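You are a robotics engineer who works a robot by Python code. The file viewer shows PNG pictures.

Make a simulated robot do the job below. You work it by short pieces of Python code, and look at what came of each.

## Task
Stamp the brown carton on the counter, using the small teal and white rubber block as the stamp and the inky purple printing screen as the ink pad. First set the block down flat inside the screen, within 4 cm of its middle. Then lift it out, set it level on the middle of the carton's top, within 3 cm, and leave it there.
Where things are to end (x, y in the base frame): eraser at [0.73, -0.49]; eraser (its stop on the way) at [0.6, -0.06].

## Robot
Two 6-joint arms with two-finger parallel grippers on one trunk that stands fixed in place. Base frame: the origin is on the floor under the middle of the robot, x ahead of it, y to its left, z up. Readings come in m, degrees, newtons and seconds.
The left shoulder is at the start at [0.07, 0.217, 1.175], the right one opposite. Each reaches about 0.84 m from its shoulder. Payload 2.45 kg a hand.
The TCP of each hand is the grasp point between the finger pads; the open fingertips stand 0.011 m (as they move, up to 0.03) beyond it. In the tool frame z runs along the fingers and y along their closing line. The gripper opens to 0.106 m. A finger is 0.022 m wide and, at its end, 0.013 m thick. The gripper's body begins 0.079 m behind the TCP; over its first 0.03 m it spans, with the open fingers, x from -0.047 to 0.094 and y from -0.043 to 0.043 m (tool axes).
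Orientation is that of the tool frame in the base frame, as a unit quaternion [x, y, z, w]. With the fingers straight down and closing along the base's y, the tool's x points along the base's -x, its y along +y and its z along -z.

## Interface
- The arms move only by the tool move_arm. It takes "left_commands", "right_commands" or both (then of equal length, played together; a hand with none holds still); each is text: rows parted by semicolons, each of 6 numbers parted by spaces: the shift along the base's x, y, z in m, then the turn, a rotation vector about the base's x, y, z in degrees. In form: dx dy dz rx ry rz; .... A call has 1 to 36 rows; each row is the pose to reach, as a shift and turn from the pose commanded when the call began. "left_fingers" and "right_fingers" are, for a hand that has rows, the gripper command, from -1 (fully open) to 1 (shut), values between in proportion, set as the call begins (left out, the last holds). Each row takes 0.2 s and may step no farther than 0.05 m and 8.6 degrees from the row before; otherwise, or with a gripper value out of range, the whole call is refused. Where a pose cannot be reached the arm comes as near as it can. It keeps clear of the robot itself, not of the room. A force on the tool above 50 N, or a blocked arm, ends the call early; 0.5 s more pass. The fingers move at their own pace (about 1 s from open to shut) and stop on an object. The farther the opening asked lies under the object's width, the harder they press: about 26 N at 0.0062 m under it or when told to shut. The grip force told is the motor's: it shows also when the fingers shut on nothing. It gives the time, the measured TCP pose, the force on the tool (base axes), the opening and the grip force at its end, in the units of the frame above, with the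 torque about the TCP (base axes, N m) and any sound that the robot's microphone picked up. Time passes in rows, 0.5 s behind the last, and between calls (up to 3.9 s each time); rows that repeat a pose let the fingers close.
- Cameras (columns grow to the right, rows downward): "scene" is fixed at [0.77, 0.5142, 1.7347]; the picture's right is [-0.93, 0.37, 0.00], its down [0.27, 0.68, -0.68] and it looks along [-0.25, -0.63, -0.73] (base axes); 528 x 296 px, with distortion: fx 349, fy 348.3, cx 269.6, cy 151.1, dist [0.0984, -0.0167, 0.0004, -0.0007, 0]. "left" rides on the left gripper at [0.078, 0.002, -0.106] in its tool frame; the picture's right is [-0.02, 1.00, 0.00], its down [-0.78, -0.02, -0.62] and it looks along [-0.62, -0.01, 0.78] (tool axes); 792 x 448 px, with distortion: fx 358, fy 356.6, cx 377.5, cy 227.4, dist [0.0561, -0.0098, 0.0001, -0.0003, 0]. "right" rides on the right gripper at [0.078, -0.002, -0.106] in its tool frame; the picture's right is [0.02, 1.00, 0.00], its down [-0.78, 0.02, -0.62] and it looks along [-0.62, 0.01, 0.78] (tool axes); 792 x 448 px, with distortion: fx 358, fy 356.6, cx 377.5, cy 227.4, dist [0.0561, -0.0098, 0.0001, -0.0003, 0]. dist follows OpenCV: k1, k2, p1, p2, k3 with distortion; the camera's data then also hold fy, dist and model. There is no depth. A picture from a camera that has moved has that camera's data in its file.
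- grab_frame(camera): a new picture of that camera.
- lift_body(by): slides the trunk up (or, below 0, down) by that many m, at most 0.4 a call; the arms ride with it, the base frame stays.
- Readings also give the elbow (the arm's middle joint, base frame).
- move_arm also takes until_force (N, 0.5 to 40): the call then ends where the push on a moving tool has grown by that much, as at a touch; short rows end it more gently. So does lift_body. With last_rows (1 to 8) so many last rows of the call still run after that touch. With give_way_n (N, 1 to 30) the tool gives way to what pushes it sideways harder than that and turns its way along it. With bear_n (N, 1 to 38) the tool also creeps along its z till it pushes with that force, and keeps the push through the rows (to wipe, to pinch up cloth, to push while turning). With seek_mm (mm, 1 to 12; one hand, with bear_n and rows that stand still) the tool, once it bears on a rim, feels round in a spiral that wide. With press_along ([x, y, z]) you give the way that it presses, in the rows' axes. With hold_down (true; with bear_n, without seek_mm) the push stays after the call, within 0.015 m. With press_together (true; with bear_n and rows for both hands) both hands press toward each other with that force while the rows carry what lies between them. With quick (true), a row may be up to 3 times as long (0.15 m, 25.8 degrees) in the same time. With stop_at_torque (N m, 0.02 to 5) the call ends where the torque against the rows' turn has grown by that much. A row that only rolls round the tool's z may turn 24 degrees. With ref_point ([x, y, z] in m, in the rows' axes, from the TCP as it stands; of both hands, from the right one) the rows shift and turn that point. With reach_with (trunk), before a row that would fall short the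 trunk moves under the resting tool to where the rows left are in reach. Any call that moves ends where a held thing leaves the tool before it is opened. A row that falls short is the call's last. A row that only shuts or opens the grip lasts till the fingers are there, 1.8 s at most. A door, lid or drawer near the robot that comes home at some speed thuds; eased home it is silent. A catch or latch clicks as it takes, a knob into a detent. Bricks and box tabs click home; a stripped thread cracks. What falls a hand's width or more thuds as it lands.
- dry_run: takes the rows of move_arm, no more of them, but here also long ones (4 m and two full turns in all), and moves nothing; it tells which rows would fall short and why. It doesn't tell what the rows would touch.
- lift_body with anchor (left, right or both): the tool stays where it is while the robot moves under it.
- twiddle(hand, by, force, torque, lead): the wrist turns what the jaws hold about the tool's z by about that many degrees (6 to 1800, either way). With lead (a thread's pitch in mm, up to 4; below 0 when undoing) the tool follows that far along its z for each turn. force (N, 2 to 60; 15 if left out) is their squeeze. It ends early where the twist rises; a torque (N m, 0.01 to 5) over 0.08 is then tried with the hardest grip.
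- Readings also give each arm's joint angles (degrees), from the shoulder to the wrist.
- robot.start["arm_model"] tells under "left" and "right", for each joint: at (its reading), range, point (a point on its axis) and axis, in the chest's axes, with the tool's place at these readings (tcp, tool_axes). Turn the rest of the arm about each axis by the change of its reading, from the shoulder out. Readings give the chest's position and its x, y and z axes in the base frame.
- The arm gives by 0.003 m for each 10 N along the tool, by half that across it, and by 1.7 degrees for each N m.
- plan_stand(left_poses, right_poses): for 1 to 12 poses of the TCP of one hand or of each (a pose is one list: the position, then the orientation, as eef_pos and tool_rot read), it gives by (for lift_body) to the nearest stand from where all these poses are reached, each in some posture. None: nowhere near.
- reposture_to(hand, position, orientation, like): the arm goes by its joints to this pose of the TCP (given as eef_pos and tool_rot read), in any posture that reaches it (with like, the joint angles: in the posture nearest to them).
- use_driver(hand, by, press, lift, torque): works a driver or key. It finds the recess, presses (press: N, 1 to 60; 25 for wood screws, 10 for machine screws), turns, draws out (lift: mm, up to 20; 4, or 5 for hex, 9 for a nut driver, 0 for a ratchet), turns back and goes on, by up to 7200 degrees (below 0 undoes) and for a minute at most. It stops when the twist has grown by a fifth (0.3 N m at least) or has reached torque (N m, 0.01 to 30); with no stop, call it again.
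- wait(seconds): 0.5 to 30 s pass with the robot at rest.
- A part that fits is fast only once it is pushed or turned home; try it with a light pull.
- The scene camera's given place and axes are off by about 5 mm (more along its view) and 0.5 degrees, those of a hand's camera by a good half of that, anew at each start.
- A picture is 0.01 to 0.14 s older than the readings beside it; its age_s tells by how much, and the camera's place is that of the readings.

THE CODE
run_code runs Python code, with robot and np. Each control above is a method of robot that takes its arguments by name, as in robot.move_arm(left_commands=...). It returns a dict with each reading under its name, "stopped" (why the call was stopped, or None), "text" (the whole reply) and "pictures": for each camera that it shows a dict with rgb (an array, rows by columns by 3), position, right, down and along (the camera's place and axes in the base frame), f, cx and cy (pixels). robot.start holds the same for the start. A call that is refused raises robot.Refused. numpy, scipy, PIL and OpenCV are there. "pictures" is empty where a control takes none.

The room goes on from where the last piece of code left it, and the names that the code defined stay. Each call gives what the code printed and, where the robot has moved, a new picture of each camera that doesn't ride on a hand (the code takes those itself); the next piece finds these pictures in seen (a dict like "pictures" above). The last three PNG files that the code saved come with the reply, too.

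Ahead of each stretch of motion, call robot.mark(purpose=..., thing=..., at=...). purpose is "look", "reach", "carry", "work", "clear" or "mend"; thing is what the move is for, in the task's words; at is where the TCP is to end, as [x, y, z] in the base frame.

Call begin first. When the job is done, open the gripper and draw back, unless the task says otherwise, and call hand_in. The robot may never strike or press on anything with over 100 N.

Request:
begin()

```text
The code runs in /workdir/runs/start0.
t: 0.0
left_eef_pos: [0.4021, 0.3367, 1.0758]
left_tool_rot: [0.0, 1.0, 0.0, 0.0]
left_ft_force: [0.1, -0.3, 0.1]
left_wrist_torque: [0.0, 0.02, -0.05]
left_grip_width: 0.1059
left_grasp_force: 0.1
left_joint angles: [-0.7, 135.6, 0.0, 118.0, 131.8, -69.7, 20.5]
left_elbow: [0.1047, 0.4254, 1.3844]
right_eef_pos: [0.3751, -0.4737, 1.1445]
right_tool_rot: [0.0, 1.0, 0.0, -0.001]
right_ft_force: [0.3, -0.4, -0.2]
right_wrist_torque: [0.0, -0.01, 0.01]
right_grip_width: 0.106
right_grasp_force: 0.1
right_joint angles: [23.2, 101.7, 0.0, 101.4, 106.1, -110.3, 11.9]
right_elbow: [0.0715, -0.5092, 1.243]
trunk travel left (down, up): [-0.647, 0.293]
chest position: [0.0026, -0.0002, 1.1747]
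chest axes: [[1.0, 0.0, -0.0019], [0.0, 1.0, 0.0005], [0.0019, -0.0005, 1.0]]
at 0 s; pictures: scene
```

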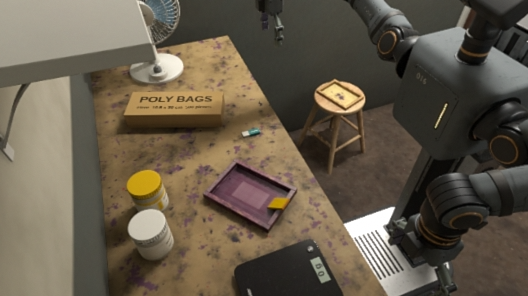

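```python
from PIL import Image
import cv2
print(robot.start.keys())
print(robot.start['arm_model'])
P={}
for c in ['scene','left','right']:
    r=robot.grab_frame(camera=c)
    p=r['pictures'][c]; P[c]=p
    print(c,{k:v for k,v in p.items() if k!='rgb'})
im=Image.fromarray(P['scene']['rgb']); im.resize((im.width*3,im.height*3),Image.LANCZOS).save('scene.png')
Image.fromarray(P['left']['rgb']).save('left.png');Image.fromarray(P['right']['rgb']).save('right.png')
```

```text
dict_keys(['stopped', 'text', 't', 'left_eef_pos', 'left_tool_rot', 'left_ft_force', 'left_wrist_torque', 'left_grip_width', 'left_grasp_force', 'left_joint angles', 'left_elbow', 'right_eef_pos', 'right_tool_rot', 'right_ft_force', 'right_wrist_torque', 'right_grip_width', 'right_grasp_force', 'right_joint angles', 'right_elbow', 'trunk travel left (down, up)', 'chest position', 'chest axes', 'pictures', 'arm_model'])
{'left': {'at': [-0.68, 135.61, 0.0, 118.0, 131.76, -69.7, 20.5], 'range': [[-66.0, 170.0], [-23.0, 147.0], [0.0, 0.0], [2.0, 144.0], [-164.0, 164.0], [-115.0, 55.0], [-172.0, 172.0]], 'point': [[0.0677, 0.1482, 0.0005], [0.0677, 0.2173, 0.0005], [0.0684, 0.2798, 0.0642], [0.0994, 0.4256, 0.2127], [0.2042, 0.4099, 0.1957], [0.3971, 0.3379, 0.1203], [0.3972, 0.3379, 0.0653]], 'axis': [[0.0, -1.0, 0.0005], [0.9999, 0.0, -0.01], [0.0, 0.0, 0.0], [-0.007, 0.7142, -0.6999], [-0.8795, 0.3287, 0.3441], [-0.3502, -0.9367, -0.0006], [-0.0031, 0.0005, 1.0]], 'slides': [False, False, False, False, False, False, False], 'tcp': [0.3977, 0.3378, -0.0967], 'tool_axes': [[-1.0, 0.0, -0.0031], [0.0, 1.0, -0.0005], [0.0031, -0.0005, -1.0]]}, 'right': {'at': [23.16, 101.68, 0.0, 101.42, 106.09, -110.33, 11.92], 'range': [[-66.0, 170.0], [-23.0, 147.0], [0.0, 0.0], [2.0, 144.0], [-164.0, 164.0], [-115.0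, 55.0], [-172.0, 172.0]], 'point': [[0.0677, -0.1471, 0.0006], [0.0677, -0.2161, 0.0007], [0.0606, -0.3035, 0.0173], [0.0711, -0.5075, 0.0679], [0.1687, -0.5159, 0.1117], [0.3696, -0.4733, 0.1886], [0.3697, -0.4734, 0.1336]], 'axis': [[0.0, -1.0, 0.0005], [-0.9186, -0.0002, -0.3951], [0.0, 0.0, 0.0], [-0.3869, 0.203, 0.8995], [0.9163, 0.1941, 0.3504], [0.2066, -0.9784, 0.0016], [0.0034, -0.0009, -1.0]], 'slides': [False, False, False, False, False, False, False], 'tcp': [0.3703, -0.4735, -0.0284], 'tool_axes': [[-1.0, -0.0001, -0.0034], [-0.0001, 1.0, -0.0009], [0.0034, -0.0009, -1.0]]}}
scene {'position': array([0.77  , 0.5142, 1.7347]), 'right': array([-0.9307,  0.3659,  0.    ]), 'down': array([ 0.2685,  0.6831, -0.6792]), 'along': array([-0.2485, -0.6321, -0.734 ]), 'f': 349.0, 'cx': 269.6, 'cy': 151.1, 'fy': 348.3, 'dist': array([ 0.0984, -0.0167,  0.0004, -0.0007,  0.    ]), 'model': 'radial', 'age_s': 0.09}
left {'position': array([0.3258, 0.3385, 1.182 ]), 'right': array([1.980e-02, 9.998e-01, 3.000e-04]), 'down': array([ 0.7838, -0.0156,  0.6208]), 'along': array([ 0.6206, -0.012 , -0.784 ]), 'f': 358.0, 'cx': 377.5, 'cy': 227.4, 'fy': 356.6, 'dist': array([ 0.0561, -0.0098,  0.0001, -0.0003,  0.    ]), 'model': 'radial', 'age_s': 0.072}
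right {'position': array([ 0.2966, -0.476 ,  1.2461]), 'right': array([-0.0218,  0.9998, -0.0011]), 'down': array([0.7833, 0.0177, 0.6213]), 'along': array([ 0.6212,  0.0128, -0.7835]), 'f': 358.0, 'cx': 377.5, 'cy': 227.4, 'fy': 356.6, 'dist': array([ 0.0561, -0.0098,  0.0001, -0.0003,  0.    ]), 'model': 'radial', 'age_s': 0.1}
at 0 s; pictures: scene.png, left.png, right.png
```

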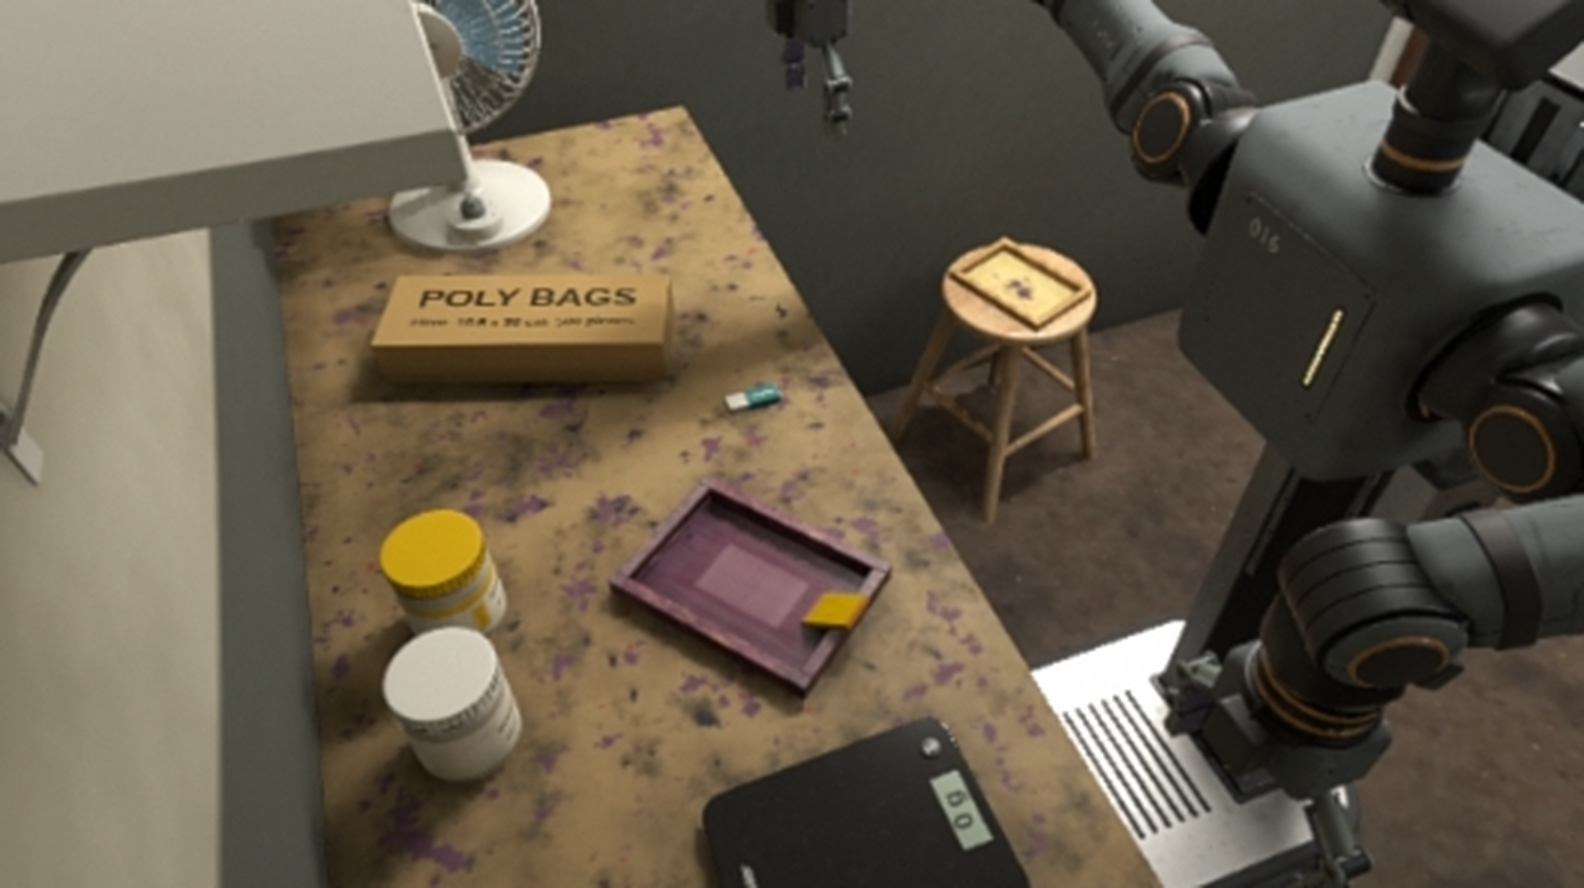

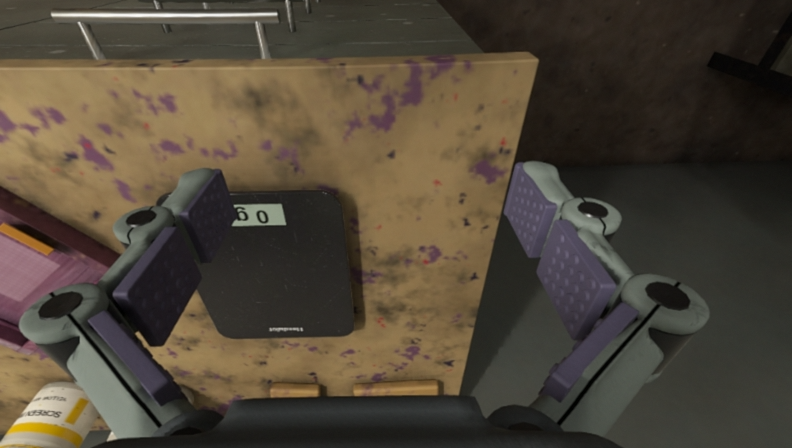

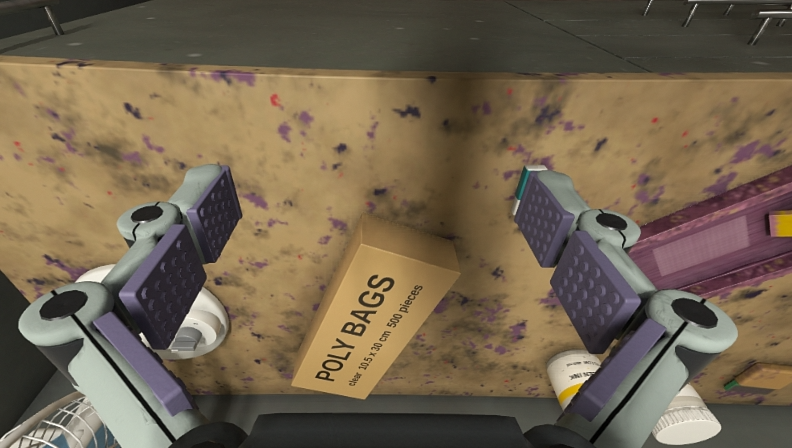

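```python
def K(p): return np.array([[p['f'],0,p['cx']],[0,p['fy'],p['cy']],[0,0,1.]])
def ray(p,u,v):
    x,y=cv2.undistortPoints(np.array([[[u,v]]],float),K(p),np.array(p['dist']))[0,0]
    d=x*p['right']+y*p['down']+p['along']; return np.array(p['position']),d/np.linalg.norm(d)
def onz(p,u,v,z):
    o,d=ray(p,u,v); return o+d*(z-o[2])/d[2]
def tri(*obs):
    A=np.zeros((3,3));b=np.zeros(3);rs=[]
    for p,u,v in obs:
        o,d=ray(p,u,v);M=np.eye(3)-np.outer(d,d);A+=M;b+=M@o;rs.append((o,M))
    X=np.linalg.solve(A,b); return X,[np.linalg.norm(M@(X-o)) for o,M in rs]
def proj(p,X):
    X=np.atleast_2d(X)-p['position']; C=np.stack([X@p['right'],X@p['down'],X@p['along']],1)
    return cv2.projectPoints(C,np.zeros(3),np.zeros(3),K(p),np.array(p['dist']))[0][:,0]
def crop(p,x0,y0,x1,y1,s,name):
    im=Image.fromarray(p['rgb'][y0:y1,x0:x1]); im.resize((im.width*s,im.height*s),Image.BICUBIC).save(name)
np.set_printoptions(precision=4,suppress=True)
crop(P['scene'],110,80,280,150,8,'a.png')
crop(P['scene'],190,145,310,240,10,'b.png')
crop(P['right'],280,150,560,410,4,'c.png')
```

```text
at 0 s; pictures: a.png, b.png, c.png
```

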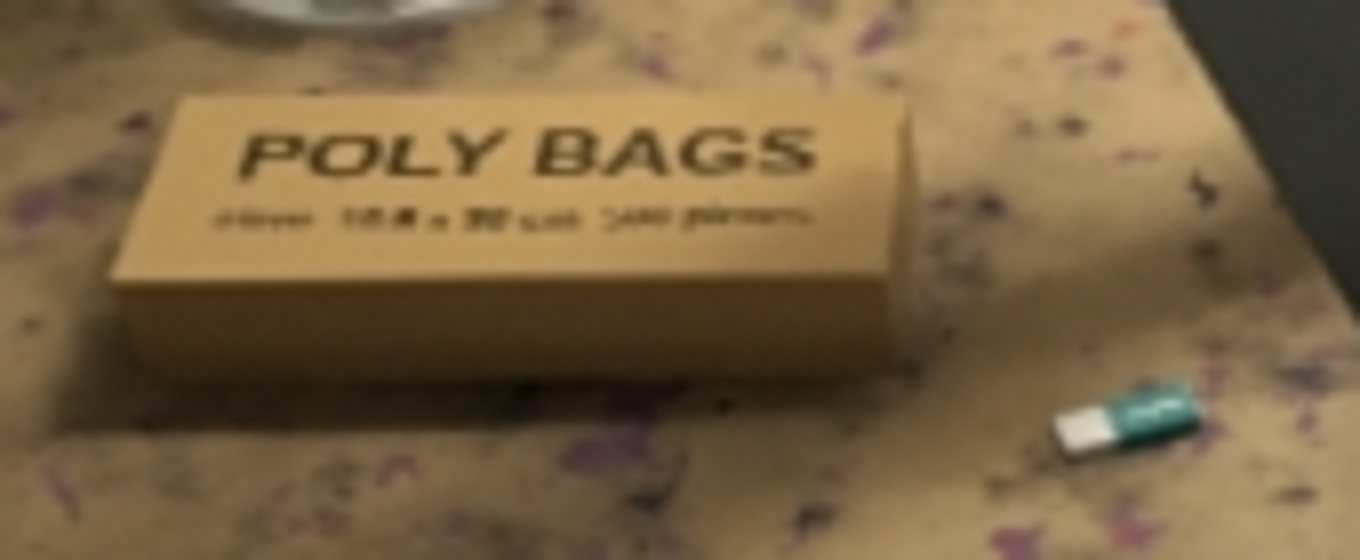

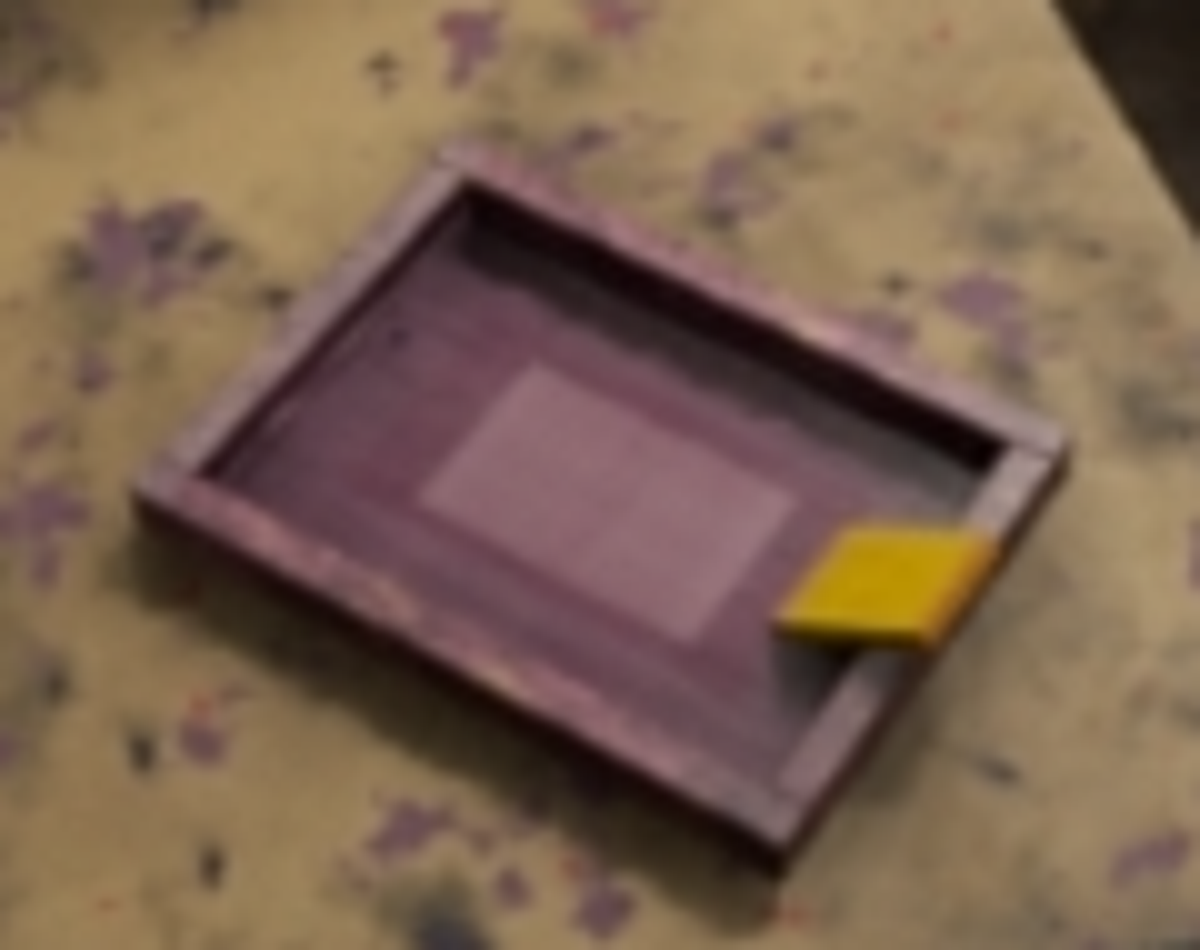

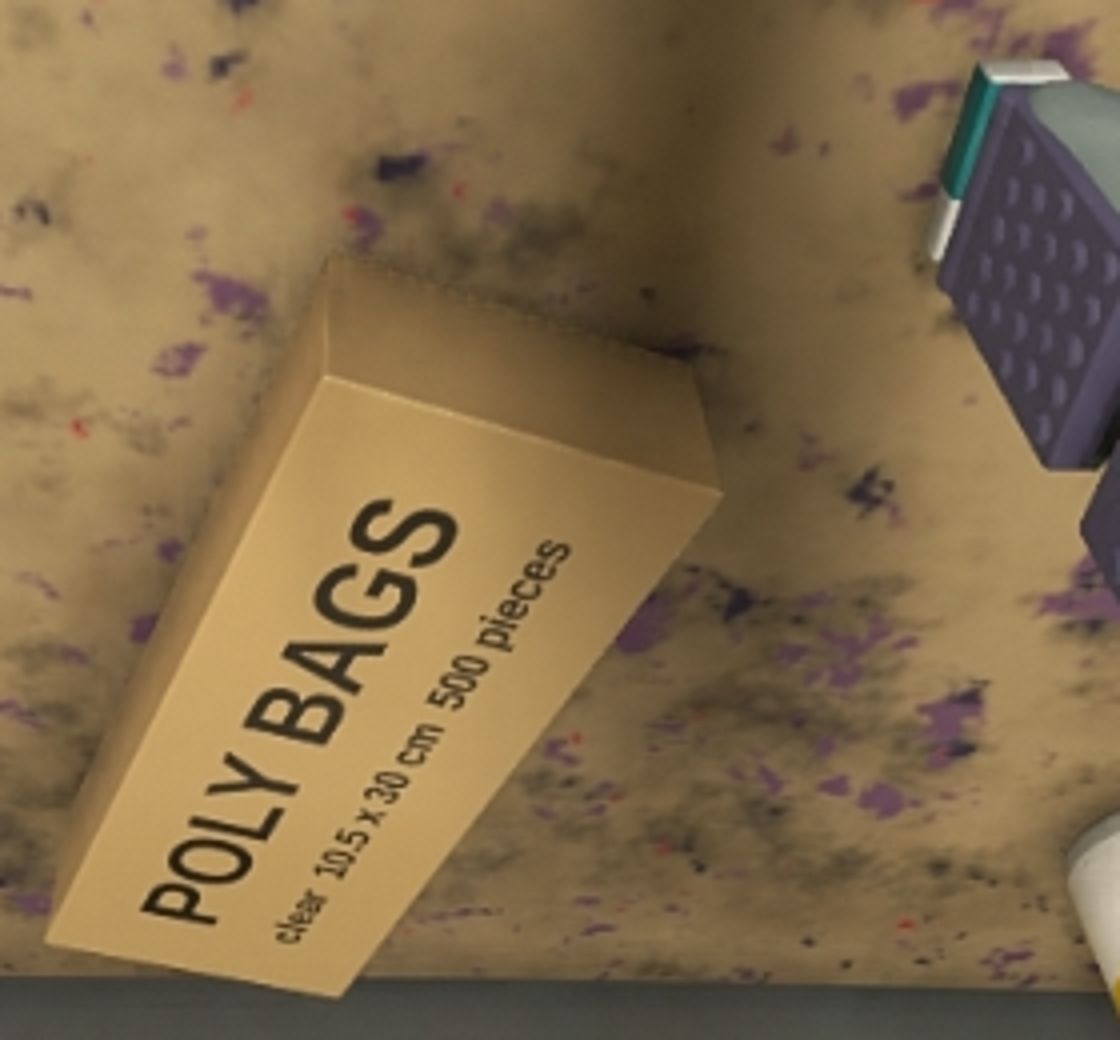

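```python
S=P['scene'];R_=P['right'];L_=P['left']
a=lambda x,y:(S,110+(x+.5)/8-.5,80+(y+.5)/8-.5)
b=lambda x,y:(S,190+(x+.5)/10-.5,145+(y+.5)/10-.5)
c=lambda x,y:(R_,280+(x+.5)/4-.5,150+(y+.5)/4-.5)
C=[]
for n,o in dict(tl=(a(182,97),c(46,941)),tr=(a(908,95),c(326,377)),br=(a(886,274),c(722,492)),bl=(a(110,283),c(340,997)),brb=(a(897,368),c(693,362)),
   spot=(a(812,518),c(872,490)),spot2=(a(990,205),c(400,166)),spot3=(a(1072,125),c(226,65)),red=(a(1125,28),(R_,275,100))).items():
    X,e=tri(*o);print(n,X,np.array(e));C.append(X)
print(np.mean(C[:4],0))
zc=np.mean([x[2] for x in C[4:8]]);print(zc)
for q in [(1055,415),(1068,450),(1200,415),(1183,382)]:print('block',onz(*a(*q),zc+.012))
for q in [(455,143),(1070,438),(783,848),(133,485)]:print('scr',onz(*b(*q),zc+.025))
for q in [(537,363),(797,497),(688,640),(417,497)]:print('scrin',onz(*b(*q),zc+.002))
crop(R_,600,140,792,330,6,'c.png')
crop(L_,0,160,160,370,5,'b.png')
```

```text
tl [ 0.8527 -0.6018  0.9533] [0.0019 0.0019]
tr [ 0.5534 -0.4896  0.9542] [0.002 0.002]
br [ 0.596  -0.3756  0.954 ] [0.0027 0.0027]
bl [ 0.8954 -0.4854  0.9534] [0.0016 0.0016]
brb [ 0.5954 -0.3759  0.8986] [0.0044 0.0044]
spot [ 0.6535 -0.3045  0.8959] [0.0036 0.0036]
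spot2 [ 0.5242 -0.4709  0.8957] [0.0035 0.0035]
spot3 [ 0.4783 -0.5127  0.9049] [0.0061 0.0061]
red [ 0.4214 -0.5743  0.8976] [0.0034 0.0034]
[ 0.7244 -0.4881  0.9537]
0.8987484323912881
block [ 0.5466 -0.315   0.9107]
block [ 0.5482 -0.293   0.9107]
block [ 0.4894 -0.2926  0.9107]
block [ 0.4891 -0.3143  0.9107]
scr [ 0.6071 -0.1928  0.9237]
scr [ 0.4768 -0.0197  0.9237]
scr [0.6017 0.0736 0.9237]
scr [ 0.7309 -0.1023  0.9237]
scrin [ 0.6063 -0.1191  0.9007]
scrin [ 0.5515 -0.0445  0.9007]
scrin [ 0.598  -0.0099  0.9007]
scrin [ 0.6544 -0.0852  0.9007]
at 0 s; pictures: c.png, b.png
```

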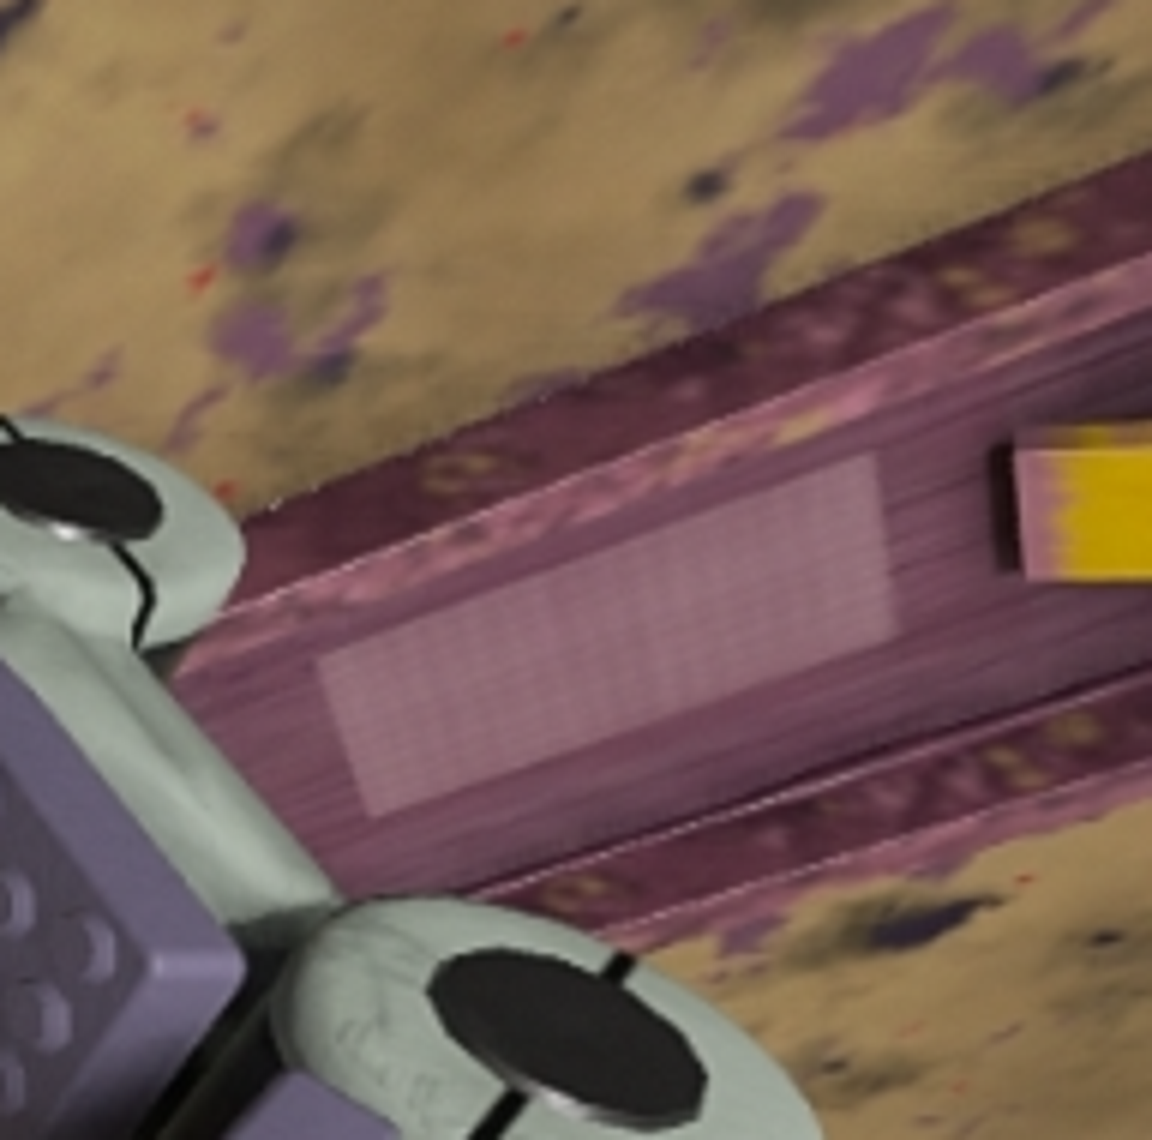

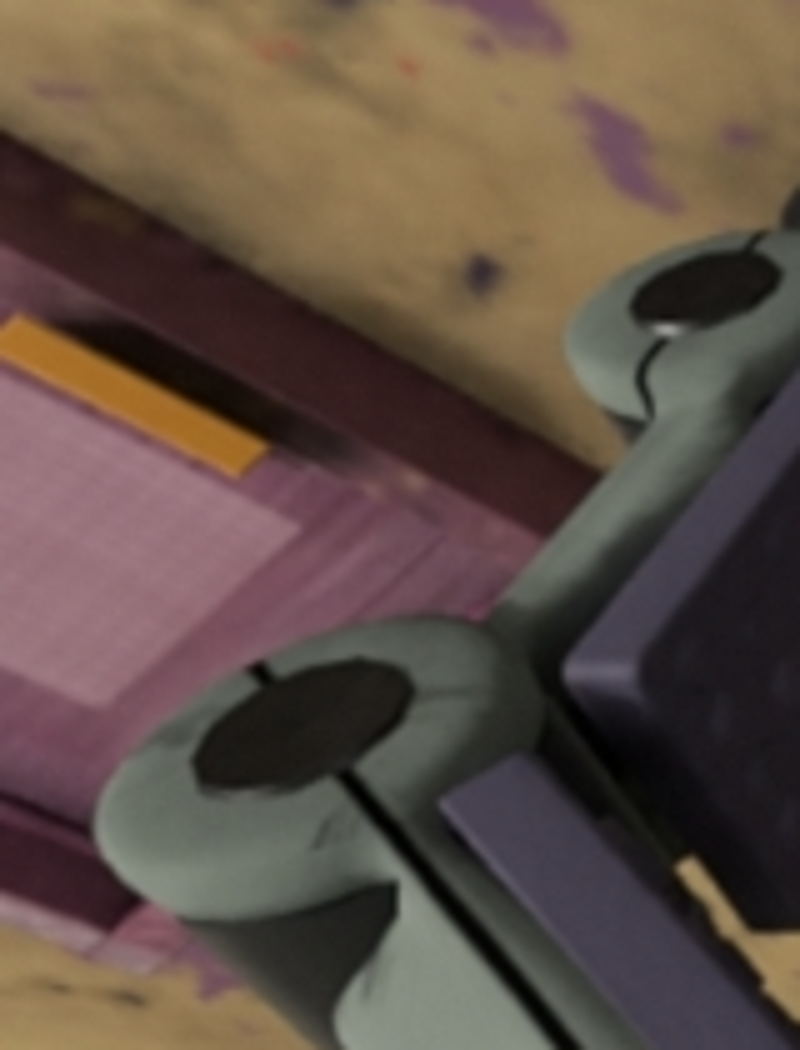

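```python
d=lambda x,y:(R_,600+(x+.5)/6-.5,140+(y+.5)/6-.5)
e_=lambda x,y:(L_,(x+.5)/5-.5,160+(y+.5)/5-.5)
for o in [(b(537,363),d(318,657)),(b(797,497),d(873,453)),(b(688,640),d(897,633),e_(300,525)),(b(417,497),d(372,816),e_(103,710)),(d(897,633),e_(300,525)),(d(372,816),e_(103,710)),
          (b(780,622),d(1027,580)),(b(850,527),d(1015,450)),(b(925,638),e_(240,477))]:
    print(tri(*o))
for q in [(990,82),(1068,80)]:print('blk top',onz(*c(*q),.911))
for q in [(978,63),(1057,60),(930,250)]:print('blk bot',onz(*c(*q),.899))
# shelf
for z in [1.3,1.4,1.45,1.5]:
    print(z,onz(S,152,43,z),onz(S,0,68,z),onz(S,137,0,z))
from scipy.spatial.transform import Rotation as Rot
p0=np.array(robot.start['right_eef_pos'])
def rows(pts,rots=None):
    return '; '.join(' '.join('%.4f'%v for v in list(p)+list(r)) for p,r in zip(pts,rots if rots is not None else [[0,0,0]]*len(pts)))
W=np.array([[.518,-.304,1.0],[.518,-.304,.915],[.518,-.304,.98],[.602,-.063,.98],[.602,-.063,.917],[.602,-.063,1.02],[.726,-.489,1.02],[.726,-.489,.97],[.726,-.489,1.08]])
print(robot.dry_run(right_commands=rows(W-p0))['text'])
```

```text
(array([ 0.6036, -0.1207,  0.8965]), [np.float64(0.0024218759981897127), np.float64(0.0024218759981896104)])
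(array([ 0.548 , -0.0455,  0.897 ]), [np.float64(0.0028281435432012552), np.float64(0.002828143543201187)])
(array([ 0.5957, -0.0091,  0.8957]), [np.float64(0.0037615475692103686), np.float64(0.0033774339205436387), np.float64(0.0024077258208358284)])
(array([ 0.653 , -0.0843,  0.8958]), [np.float64(0.003738560771951153), np.float64(0.0032301592574762034), np.float64(0.0025746384645940847)])
(array([ 0.595 , -0.0062,  0.8948]), [np.float64(0.0017048259649137688), np.float64(0.0017048259649137633)])
(array([ 0.6528, -0.0816,  0.8945]), [np.float64(0.0017632845102958429), np.float64(0.0017632845102960276)])
(array([ 0.5718, -0.0041,  0.9033]), [np.float64(0.0005957959891765876), np.float64(0.0005957959891766051)])
(array([ 0.5408, -0.0272,  0.9028]), [np.float64(0.0008553736150426717), np.float64(0.0008553736150427139)])
(array([0.5463, 0.0367, 0.9361]), [np.float64(0.0014534599723078736), np.float64(0.001453459972307874)])
blk top [ 0.4817 -0.3152  0.911 ]
blk top [ 0.4808 -0.2953  0.911 ]
blk bot [ 0.4826 -0.3143  0.899 ]
blk bot [ 0.4814 -0.2936  0.899 ]
blk bot [ 0.5449 -0.311   0.899 ]
1.3 [ 0.7512 -0.2783  1.3   ] [ 1.0496 -0.2768  1.3   ] [ 0.7522 -0.5102  1.3   ]
1.4 [ 0.7556 -0.096   1.4   ] [ 0.9853 -0.0948  1.4   ] [ 0.7563 -0.2746  1.4   ]
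1.45 [ 0.7577 -0.0048  1.45  ] [ 0.9531 -0.0038  1.45  ] [ 0.7583 -0.1567  1.45  ]
1.5 [0.7599 0.0863 1.5   ] [0.9209 0.0871 1.5   ] [ 0.7604 -0.0389  1.5   ]
right hand would fall short: row 1, 2, 3, 4, 5, 6, 7, 8, 9 (row 1: joint 2 at its end (1 is at the shoulder); short by 0.078 m and 0.0 degrees; no clear posture reaches the last pose from here; with reach_with the robot looks for a place from which the rows are in reach)
at 0 s; pictures: scene
```

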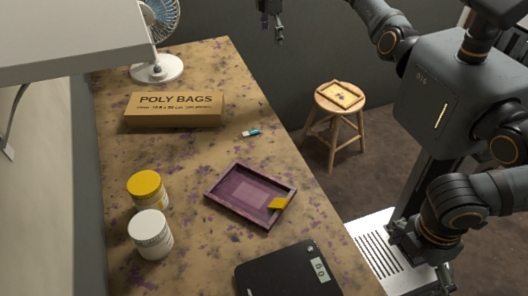

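```python
from scipy.optimize import least_squares
AM=robot.start['arm_model']
def fk(q,hand='right',chest=None,full=False):
    m=AM[hand];R=np.eye(3);t=np.zeros(3);pts=[]
    for i in range(7):
        p=np.array(m['point'][i]);pts.append(R@p+t)
        ax=np.array(m['axis'][i])
        if np.linalg.norm(ax)<.5: continue
        Ri=Rot.from_rotvec(ax/np.linalg.norm(ax)*np.radians(q[i]-m['at'][i])).as_matrix()
        t=t+R@(p-Ri@p);R=R@Ri
    c0=np.array(robot.start['chest position']) if chest is None else np.array(chest)
    X=R@np.array(m['tcp'])+t+c0; T=R@np.array(m['tool_axes']).T
    return (X,T,np.array(pts)+c0) if full else (X,T)
idx=[0,1,3,4,5,6]
def ik(X,T,q0,hand='right',dz=0,lim=True):
    rg=np.array(AM[hand]['range'])[idx]; ch=np.array(robot.start['chest position'])+[0,0,dz]
    def f(v):
        q=np.zeros(7);q[idx]=v;x,t=fk(q,hand,ch)
        return np.r_[x-X,.2*Rot.from_matrix(t@T.T).as_rotvec()]
    s=least_squares(f,np.clip(np.array(q0)[idx],rg[:,0]+.01,rg[:,1]-.01),bounds=(rg[:,0],rg[:,1]) if lim else (-np.inf,np.inf),max_nfev=60)
    q=np.zeros(7);q[idx]=s.x;return q,np.linalg.norm(s.fun)
T0=Rot.from_quat([0,1,0,0]).as_matrix()
q0=np.array(robot.start['right_joint angles'])
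print(fk(q0,full=True))
print(robot.plan_stand(right_poses=[list(w)+[0,1,0,0] for w in W])['text'])
for w in W: print(w,robot.plan_stand(right_poses=[list(w)+[0,1,0,0]])['text'])
for dz in [0,.1,.2,.29]:
    print('dz',dz)
    for w in W:
        q,e=ik(w,T0,q0,dz=dz);print(w,q.round(0),round(e,4))
```

```text
(array([ 0.373 , -0.4738,  1.1466]), array([[-1.    , -0.0001,  0.0046],
       [-0.0001,  1.    , -0.0008],
       [-0.0046, -0.0008, -1.    ]]), array([[ 0.0703, -0.1473,  1.1753],
       [ 0.0703, -0.2163,  1.1754],
       [ 0.0632, -0.3037,  1.192 ],
       [ 0.0736, -0.5077,  1.2427],
       [ 0.1712, -0.5161,  1.2866],
       [ 0.372 , -0.4736,  1.3636],
       [ 0.3722, -0.4737,  1.3086]]))
by: None
[ 0.518 -0.304  1.   ] by: 0.2
[ 0.518 -0.304  0.915] by: 0.1
[ 0.518 -0.304  0.98 ] by: 0.2
[ 0.602 -0.063  0.98 ] by: None
[ 0.602 -0.063  0.917] by: None
[ 0.602 -0.063  1.02 ] by: None
[ 0.726 -0.489  1.02 ] by: None
[ 0.726 -0.489  0.97 ] by: None
[ 0.726 -0.489  1.08 ] by: None
dz 0
[ 0.518 -0.304  1.   ] [-25. 147.   0. 105. 149. -46.   5.] 0.0433
[ 0.518 -0.304  0.915] [  24.   28.    0.  103.   36. -115.   10.] 0.0426
[ 0.518 -0.304  0.98 ] [  26.   38.    0.  109.   52. -115.   18.] 0.0616
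[ 0.602 -0.063  0.98 ] [  60.  -19.    0.   56.  -12. -115.   11.] 0.034
[ 0.602 -0.063  0.917] [  50.  -19.    0.   64.  -14. -115.    9.] 0.0045
[ 0.602 -0.063  1.02 ] [  81.  -17.    0.   28.   -3. -115.   15.] 0.0424
[ 0.726 -0.489  1.02 ] [ 89.  23.   0.  11.   0. -87. -23.] 0.0611
[ 0.726 -0.489  0.97 ] [ 84.  23.   0.  11.   2. -83. -22.] 0.0595
[ 0.726 -0.489  1.08 ] [ 94.  22.   0.  11.  -2. -91. -23.] 0.0664
dz 0.1
[ 0.518 -0.304  1.   ] [  24.   25.    0.  102.   32. -115.    8.] 0.0372
[ 0.518 -0.304  0.915] [  24.   16.    0.   91.   16. -114.    0.] 0.0
[ 0.518 -0.304  0.98 ] [  23.   22.    0.   99.   27. -115.    5.] 0.0292
[ 0.602 -0.063  0.98 ] [  47.  -19.    0.   63.  -14. -111.    9.] 0.0
[ 0.602 -0.063  0.917] [  44.  -18.    0.   58.  -13. -103.   10.] 0.0
[ 0.602 -0.063  1.02 ] [  50.  -20.    0.   64.  -14. -115.    9.] 0.006
[ 0.726 -0.489  1.02 ] [ 80.  23.   0.  11.   4. -79. -22.] 0.0605
[ 0.726 -0.489  0.97 ] [ 75.  22.   0.  11.   6. -74. -22.] 0.0641
[ 0.726 -0.489  1.08 ] [ 85.  23.   0.  11.   2. -84. -22.] 0.0596
dz 0.2
[ 0.518 -0.304  1.   ] [  23.   15.    0.   89.   15. -112.   -0.] 0.0
[ 0.518 -0.304  0.915] [ 19.  13.   0.  79.  12. -99.  -3.] 0.0
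[ 0.518 -0.304  0.98 ] [  22.   15.    0.   87.   15. -109.   -1.] 0.0
[ 0.602 -0.063  0.98 ] [ 43. -17.   0.  53. -13. -97.  10.] 0.0
[ 0.602 -0.063  0.917] [ 44. -16.   0.  39. -11. -85.  12.] 0.0
[ 0.602 -0.063  1.02 ] [  44.  -18.    0.   58.  -13. -103.   10.] 0.0
[ 0.726 -0.489  1.02 ] [ 70.  22.   0.  11.   7. -69. -22.] 0.0704
[ 0.726 -0.489  0.97 ] [ 66.  22.   0.  11.   9. -63. -22.] 0.0795
[ 0.726 -0.489  1.08 ] [ 76.  23.   0.  11.   5. -75. -22.] 0.0631
dz 0.29
[ 0.518 -0.304  1.   ] [ 19.  13.   0.  78.  12. -98.  -3.] 0.0
[ 0.518 -0.304  0.915] [ 21.  10.   0.  61.  10. -82.  -5.] 0.0
[ 0.518 -0.304  0.98 ] [ 19.  12.   0.  75.  12. -94.  -3.] 0.0
[ 0.602 -0.063  0.98 ] [ 47. -15.   0.  29. -10. -78.  13.] 0.0
[ 0.602 -0.063  0.917] [ 52. -14.   0.  11.  -9. -61.  15.] 0.0164
[ 0.602 -0.063  1.02 ] [ 43. -16.   0.  43. -12. -88.  12.] 0.0
[ 0.726 -0.489  1.02 ] [ 62.  21.   0.  11.  10. -58. -21.] 0.089
[ 0.726 -0.489  0.97 ] [ 58.  21.   0.  11.  11. -52. -21.] 0.1035
[ 0.726 -0.489  1.08 ] [ 68.  22.   0.  11.   8. -65. -22.] 0.0755
at 0 s; pictures: scene
```

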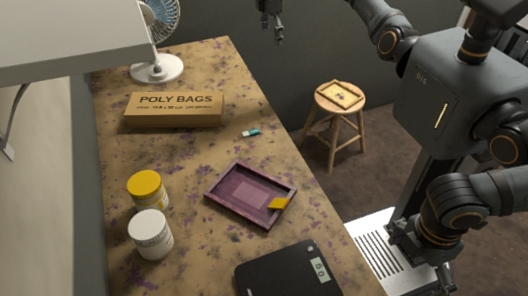

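```python
def Tm(th,yaw): return (Rot.from_euler('z',yaw,degrees=True)*Rot.from_euler('y',-th,degrees=True)).as_matrix()@T0
print(Tm(30,0))
WP=[([.49,-.304,1.0],0),([.515,-.304,.912],0),([.515,-.304,.97],0),([.602,-.063,.97],10),([.602,-.063,.912],10),([.602,-.063,1.0],10),([.726,-.489,1.01],-20),([.726,-.489,.97],-20),([.68,-.47,1.07],-20)]
for th in [22,25,28,30]:
  for dz in [0,.05,.1]:
    print('th',th,'dz',dz)
    for w,y in WP:
        q,e=ik(np.array(w),Tm(th,y),[20,15,0,90,15,-90,0],dz=dz);print('  ',w,q.round(0),round(e,4))
```

```text
[[-0.866  0.     0.5  ]
 [ 0.     1.     0.   ]
 [-0.5    0.    -0.866]]
th 22 dz 0
   [0.49, -0.304, 1.0] [  23.   40.    0.  123.   46. -115.   23.] 0.0053
   [0.515, -0.304, 0.912] [  16.   29.    0.  116.   30. -107.   13.] 0.0
   [0.515, -0.304, 0.97] [  24.   30.    0.  117.   34. -115.   15.] 0.001
   [0.602, -0.063, 0.97] [  40.  -23.    0.   91.  -17. -110.   -8.] 0.0108
   [0.602, -0.063, 0.912] [  33.  -23.    0.   90.  -17. -102.   -8.] 0.0092
   [0.602, -0.063, 1.0] [  43.  -23.    0.   91.  -17. -114.   -7.] 0.0105
   [0.726, -0.489, 1.01] [ 87.  23.   0.  11.   2. -75.  -3.] 0.005
   [0.726, -0.489, 0.97] [ 83.  23.   0.  11.   4. -72.  -3.] 0.0044
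   [0.68, -0.47, 1.07] [  72.   25.    0.   50.    9. -101.    1.] 0.0
th 22 dz 0.05
   [0.49, -0.304, 1.0] [  17.   36.    0.  123.   39. -111.   20.] 0.0
   [0.515, -0.304, 0.912] [ 10.  27.   0. 113.  26. -99.  10.] 0.0
   [0.515, -0.304, 0.97] [  17.   29.    0.  116.   31. -108.   13.] 0.0
   [0.602, -0.063, 0.97] [  34.  -23.    0.   90.  -17. -103.   -8.] 0.0096
   [0.602, -0.063, 0.912] [ 28. -23.   0.  88. -18. -95.  -8.] 0.0054
   [0.602, -0.063, 1.0] [  37.  -23.    0.   91.  -17. -107.   -8.] 0.0106
   [0.726, -0.489, 1.01] [ 82.  23.   0.  11.   4. -71.  -3.] 0.0045
   [0.726, -0.489, 0.97] [ 78.  23.   0.  11.   6. -67.  -3.] 0.0061
   [0.68, -0.47, 1.07] [ 65.  26.   0.  53.  12. -98.   2.] 0.0
th 22 dz 0.1
   [0.49, -0.304, 1.0] [  10.   34.    0.  121.   34. -104.   17.] 0.0
   [0.515, -0.304, 0.912] [  6.  24.   0. 109.  23. -92.   8.] 0.0
   [0.515, -0.304, 0.97] [  11.   27.    0.  114.   27. -101.   11.] 0.0
   [0.602, -0.063, 0.97] [ 29. -23.   0.  88. -18. -96.  -8.] 0.0061
   [0.602, -0.063, 0.912] [ 24. -23.   0.  84. -19. -87.  -7.] 0.0
   [0.602, -0.063, 1.0] [  32.  -23.    0.   90.  -18. -100.   -8.] 0.0085
   [0.726, -0.489, 1.01] [ 77.  23.   0.  11.   6. -66.  -3.] 0.0068
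   [0.726, -0.489, 0.97] [ 73.  23.   0.  11.   7. -61.  -3.] 0.0109
   [0.68, -0.47, 1.07] [ 59.  26.   0.  54.  13. -93.   3.] 0.0
th 25 dz 0
   [0.49, -0.304, 1.0] [  22.   40.    0.  125.   44. -114.   23.] 0.0
   [0.515, -0.304, 0.912] [  13.   31.    0.  118.   31. -103.   14.] 0.0
   [0.515, -0.304, 0.97] [  22.   32.    0.  120.   35. -112.   16.] 0.0
   [0.602, -0.063, 0.97] [  38.  -23.    0.   93.  -16. -108.   -8.] 0.0139
   [0.602, -0.063, 0.912] [  31.  -23.    0.   92.  -17. -100.   -9.] 0.0121
   [0.602, -0.063, 1.0] [  42.  -23.    0.   93.  -16. -112.   -8.] 0.0137
   [0.726, -0.489, 1.01] [ 80.  23.   0.  23.   5. -79.  -2.] 0.0
   [0.726, -0.489, 0.97] [ 75.  24.   0.  24.   7. -76.  -2.] 0.0
   [0.68, -0.47, 1.07] [  68.   26.    0.   56.   11. -100.    2.] 0.0
th 25 dz 0.05
   [0.49, -0.304, 1.0] [  14.   39.    0.  125.   40. -106.   22.] 0.0
   [0.515, -0.304, 0.912] [  8.  28.   0. 115.  27. -95.  12.] 0.0
   [0.515, -0.304, 0.97] [  14.   31.    0.  119.   32. -104.   15.] 0.0
   [0.602, -0.063, 0.97] [  32.  -23.    0.   93.  -17. -101.   -9.] 0.0125
   [0.602, -0.063, 0.912] [ 26. -23.   0.  90. -17. -92.  -9.] 0.0081
   [0.602, -0.063, 1.0] [  35.  -23.    0.   93.  -16. -105.   -9.] 0.0136
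   [0.726, -0.489, 1.01] [ 75.  24.   0.  24.   7. -75.  -2.] 0.0
   [0.726, -0.489, 0.97] [ 73.  23.   0.  19.   7. -69.  -2.] 0.0
   [0.68, -0.47, 1.07] [ 61.  27.   0.  58.  13. -96.   3.] 0.0
th 25 dz 0.1
   [0.49, -0.304, 1.0] [  7.  37.   0. 123.  35. -99.  19.] 0.0
   [0.515, -0.304, 0.912] [  4.  25.   0. 111.  23. -88.   9.] 0.0
   [0.515, -0.304, 0.97] [  9.  29.   0. 116.  28. -97.  12.] 0.0
   [0.602, -0.063, 0.97] [ 26. -23.   0.  91. -17. -93.  -9.] 0.0089
   [0.602, -0.063, 0.912] [ 22. -23.   0.  87. -19. -84.  -8.] 0.0017
   [0.602, -0.063, 1.0] [ 29. -23.   0.  92. -17. -98.  -9.] 0.0113
   [0.726, -0.489, 1.01] [ 74.  23.   0.  15.   7. -66.  -2.] 0.0
   [0.726, -0.489, 0.97] [ 73.  23.   0.  11.   8. -59.  -3.] 0.0039
   [0.68, -0.47, 1.07] [ 55.  27.   0.  59.  15. -91.   4.] 0.0
th 28 dz 0
   [0.49, -0.304, 1.0] [  20.   44.    0.  127.   46. -108.   26.] 0.0
   [0.515, -0.304, 0.912] [ 11.  33.   0. 120.  32. -98.  16.] 0.0
   [0.515, -0.304, 0.97] [  19.   35.    0.  122.   36. -107.   18.] 0.0
   [0.602, -0.063, 0.97] [  36.  -23.    0.   96.  -15. -106.   -9.] 0.0168
   [0.602, -0.063, 0.912] [ 29. -23.   0.  95. -16. -97. -10.] 0.0147
   [0.602, -0.063, 1.0] [  40.  -23.    0.   96.  -16. -110.   -9.] 0.0167
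   [0.726, -0.489, 1.01] [ 73.  24.   0.  35.   8. -81.  -1.] 0.0
   [0.726, -0.489, 0.97] [ 68.  24.   0.  35.   9. -78.  -0.] 0.0
   [0.68, -0.47, 1.07] [ 65.  27.   0.  61.  12. -99.   3.] 0.0
th 28 dz 0.05
   [0.49, -0.304, 1.0] [  11.   43.    0.  127.   42. -101.   25.] 0.0
   [0.515, -0.304, 0.912] [  5.  30.   0. 117.  27. -91.  13.] 0.0
   [0.515, -0.304, 0.97] [  12.   33.    0.  121.   32. -100.   16.] 0.0
   [0.602, -0.063, 0.97] [ 30. -23.   0.  95. -16. -99. -10.] 0.0152
   [0.602, -0.063, 0.912] [ 24. -23.   0.  92. -16. -89. -10.] 0.0105
   [0.602, -0.063, 1.0] [  33.  -23.    0.   96.  -16. -103.  -10.] 0.0164
   [0.726, -0.489, 1.01] [ 67.  24.   0.  35.  10. -76.  -0.] 0.0
   [0.726, -0.489, 0.97] [ 65.  24.   0.  33.  10. -71.  -0.] 0.0
   [0.68, -0.47, 1.07] [ 58.  28.   0.  63.  15. -95.   5.] 0.0
th 28 dz 0.1
   [0.49, -0.304, 1.0] [  4.  40.   0. 125.  36. -94.  21.] 0.0
   [0.515, -0.304, 0.912] [  1.  26.   0. 113.  23. -84.  10.] 0.0
   [0.515, -0.304, 0.97] [  6.  30.   0. 118.  28. -92.  14.] 0.0
   [0.602, -0.063, 0.97] [ 24. -23.   0.  93. -16. -91. -10.] 0.0113
   [0.602, -0.063, 0.912] [ 19. -23.   0.  89. -18. -81.  -9.] 0.0039
   [0.602, -0.063, 1.0] [ 27. -23.   0.  94. -16. -96. -10.] 0.0139
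   [0.726, -0.489, 1.01] [ 65.  24.   0.  31.  10. -70.  -0.] 0.0
   [0.726, -0.489, 0.97] [ 65.  23.   0.  24.  10. -63.  -1.] 0.0
   [0.68, -0.47, 1.07] [ 52.  28.   0.  63.  16. -90.   6.] 0.0
th 30 dz 0
   [0.49, -0.304, 1.0] [  17.   47.    0.  128.   47. -104.   28.] 0.0
   [0.515, -0.304, 0.912] [  9.  35.   0. 121.  32. -95.  17.] 0.0
   [0.515, -0.304, 0.97] [  17.   37.    0.  123.   37. -104.   20.] 0.0
   [0.602, -0.063, 0.97] [  34.  -23.    0.   98.  -15. -104.  -10.] 0.0186
   [0.602, -0.063, 0.912] [ 27. -23.   0.  96. -15. -96. -11.] 0.0164
   [0.602, -0.063, 1.0] [  38.  -23.    0.   98.  -15. -108.   -9.] 0.0186
   [0.726, -0.489, 1.01] [ 69.  25.   0.  40.   9. -81.  -0.] 0.0
   [0.726, -0.489, 0.97] [ 65.  25.   0.  41.  10. -77.   0.] 0.0
   [0.68, -0.47, 1.07] [ 63.  28.   0.  64.  13. -98.   4.] 0.0
th 30 dz 0.05
   [0.49, -0.304, 1.0] [  9.  46.   0. 128.  42. -97.  26.] 0.0
   [0.515, -0.304, 0.912] [  4.  31.   0. 118.  27. -88.  14.] 0.0
   [0.515, -0.304, 0.97] [ 10.  35.   0. 122.  33. -97.  18.] 0.0
   [0.602, -0.063, 0.97] [ 28. -23.   0.  97. -15. -97. -11.] 0.0169
   [0.602, -0.063, 0.912] [ 22. -23.   0.  94. -16. -88. -11.] 0.012
   [0.602, -0.063, 1.0] [  32.  -23.    0.   97.  -15. -101.  -10.] 0.0182
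   [0.726, -0.489, 1.01] [ 64.  25.   0.  40.  11. -76.   1.] 0.0
   [0.726, -0.489, 0.97] [ 61.  24.   0.  38.  11. -71.   1.] 0.0
   [0.68, -0.47, 1.07] [ 56.  28.   0.  66.  15. -94.   5.] 0.0
th 30 dz 0.1
   [0.49, -0.304, 1.0] [  2.  42.   0. 126.  36. -91.  23.] 0.0
   [0.515, -0.304, 0.912] [ -0.  27.   0. 114.  23. -81.  11.] 0.0
   [0.515, -0.304, 0.97] [  4.  32.   0. 119.  28. -90.  15.] 0.0
   [0.602, -0.063, 0.97] [ 23. -23.   0.  94. -15. -89. -11.] 0.0128
   [0.602, -0.063, 0.912] [ 18. -23.   0.  90. -17. -79. -10.] 0.0053
   [0.602, -0.063, 1.0] [ 26. -23.   0.  96. -15. -94. -11.] 0.0155
   [0.726, -0.489, 1.01] [ 61.  24.   0.  37.  11. -70.   1.] 0.0
   [0.726, -0.489, 0.97] [ 60.  24.   0.  31.  11. -64.  -0.] 0.0
   [0.68, -0.47, 1.07] [ 50.  28.   0.  66.  17. -88.   6.] 0.0
at 0 s; pictures: none, as the robot has not moved
```

```python
TH=27
WP=[([.49,-.304,.995],0),([.505,-.304,.93],0),([.51,-.29,.985],3),([.594,-.068,.985],34),([.594,-.068,.93],34),([.60,-.08,1.0],30),([.717,-.485,1.03],-20),([.717,-.485,.985],-20),([.66,-.465,1.08],-20)]
for w,y in WP:
    q,e=ik(np.array(w),Tm(TH,y),[20,15,0,90,15,-90,0]);print('  ',w,q.round(0),round(e,4),fk(q,full=True)[2][3])
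print(robot.plan_stand(right_poses=[list(w)+list(Rot.from_matrix(Tm(TH,y)).as_quat()) for w,y in WP])['text'])
qpre,_=ik(np.array(WP[0][0]),Tm(TH,0),[20,15,0,90,15,-90,0])
for s in np.linspace(0,1,9):
    X,T=fk(q0+(qpre-q0)*s);print(round(s,2),X,T[:,2])
print('fan base',onz(S,157,69,.91))
```

```text
[0.49, -0.304, 0.995] [  20.   42.    0.  126.   45. -109.   25.] 0.0 [ 0.1723 -0.417   0.9785]
   [0.505, -0.304, 0.93] [  12.   36.    0.  122.   35. -102.   19.] 0.0 [ 0.15   -0.3906  0.9458]
   [0.51, -0.29, 0.985] [  22.   32.    0.  123.   36. -112.   16.] 0.0 [ 0.193  -0.3742  0.953 ]
   [0.594, -0.068, 0.985] [  37.  -19.    0.   98.   -4. -112.  -28.] 0.0 [ 0.2645 -0.1182  0.9702]
   [0.594, -0.068, 0.93] [  31.  -19.    0.   97.   -4. -105.  -30.] 0.0 [ 0.2398 -0.1197  0.9487]
   [0.6, -0.08, 1.0] [  40.  -18.    0.   98.   -4. -113.  -24.] 0.0 [ 0.2743 -0.1254  0.9765]
   [0.717, -0.485, 1.03] [ 73.  25.   0.  39.   8. -86.  -0.] 0.0 [ 0.3375 -0.34    1.123 ]
   [0.717, -0.485, 0.985] [ 67.  25.   0.  41.  10. -83.   0.] 0.0 [ 0.3309 -0.341   1.098 ]
   [0.66, -0.465, 1.08] [  63.   28.    0.   67.   14. -104.    4.] 0.0 [ 0.3166 -0.358   1.0822]
by: None
0.0 [ 0.373  -0.4738  1.1466] [ 0.0046 -0.0008 -1.    ]
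0.12 [ 0.3895 -0.4658  1.1112] [ 0.0212 -0.0226 -0.9995]
0.25 [ 0.4062 -0.4525  1.0793] [ 0.053  -0.0396 -0.9978]
0.38 [ 0.4229 -0.4345  1.0518] [ 0.0988 -0.0503 -0.9938]
0.5 [ 0.4392 -0.4124  1.0292] [ 0.1566 -0.0534 -0.9862]
0.62 [ 0.4544 -0.3872  1.012 ] [ 0.2239 -0.0487 -0.9734]
0.75 [ 0.4683 -0.3599  1.0005] [ 0.2979 -0.0369 -0.9539]
0.88 [ 0.4803 -0.3317  0.9949] [ 0.3756 -0.0199 -0.9266]
1.0 [ 0.49  -0.304  0.995] [ 0.454 -0.    -0.891]
fan base [ 0.7483 -0.7839  0.91  ]
at 0 s; pictures: scene
```

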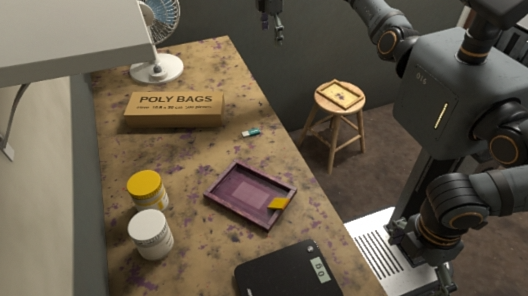

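```python
def pose(w,y,th=None): return [float(v) for v in list(w)+list(Rot.from_matrix(Tm(TH if th is None else th,y)).as_quat())]
for w,y in WP: print(w,y,robot.plan_stand(right_poses=[pose(w,y)])['text'])
for y in [40,50,60,70,80,90]:
    for z in [.93,.985]:
        w=[.602-.01*np.cos(np.radians(y)),-.063-.01*np.sin(np.radians(y)),z]
        q,e=ik(np.array(w),Tm(TH,y),[20,15,0,90,15,-90,0])
        print(y,z,robot.plan_stand(right_poses=[pose(w,y)])['text'],q.round(0),round(e,4))
```

```text
[0.49, -0.304, 0.995] 0 by: 0.0
[0.505, -0.304, 0.93] 0 by: 0.0
[0.51, -0.29, 0.985] 3 by: 0.0
[0.594, -0.068, 0.985] 34 by: None
[0.594, -0.068, 0.93] 34 by: None
[0.6, -0.08, 1.0] 30 by: None
[0.717, -0.485, 1.03] -20 by: None
[0.717, -0.485, 0.985] -20 by: None
[0.66, -0.465, 1.08] -20 by: 0.1
40 0.93 by: None [  32.  -17.    0.   96.    1. -106.  -34.] 0.0
40 0.985 by: None [  38.  -17.    0.   97.    1. -113.  -32.] 0.0
50 0.93 by: 0.0 [  34.  -13.    0.   93.    8. -108.  -41.] 0.0
50 0.985 by: 0.0 [  40.  -13.    0.   94.    9. -115.  -38.] 0.0
60 0.93 by: 0.0 [  37.  -10.    0.   89.   15. -110.  -48.] 0.0
60 0.985 by: 0.1 [  42.  -10.    0.   90.   16. -115.  -45.] 0.0035
70 0.93 by: 0.0 [  40.   -8.    0.   84.   19. -111.  -56.] 0.0
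70 0.985 by: 0.1 [  45.   -8.    0.   85.   22. -115.  -53.] 0.0088
80 0.93 by: 0.0 [  43.   -7.    0.   79.   23. -113.  -65.] 0.0
80 0.985 by: 0.1 [  47.   -6.    0.   79.   26. -115.  -61.] 0.0146
90 0.93 by: 0.0 [  47.   -6.    0.   72.   25. -115.  -74.] 0.0
90 0.985 by: 0.1 [  51.   -5.    0.   72.   29. -115.  -71.] 0.0208
at 0 s; pictures: scene
```

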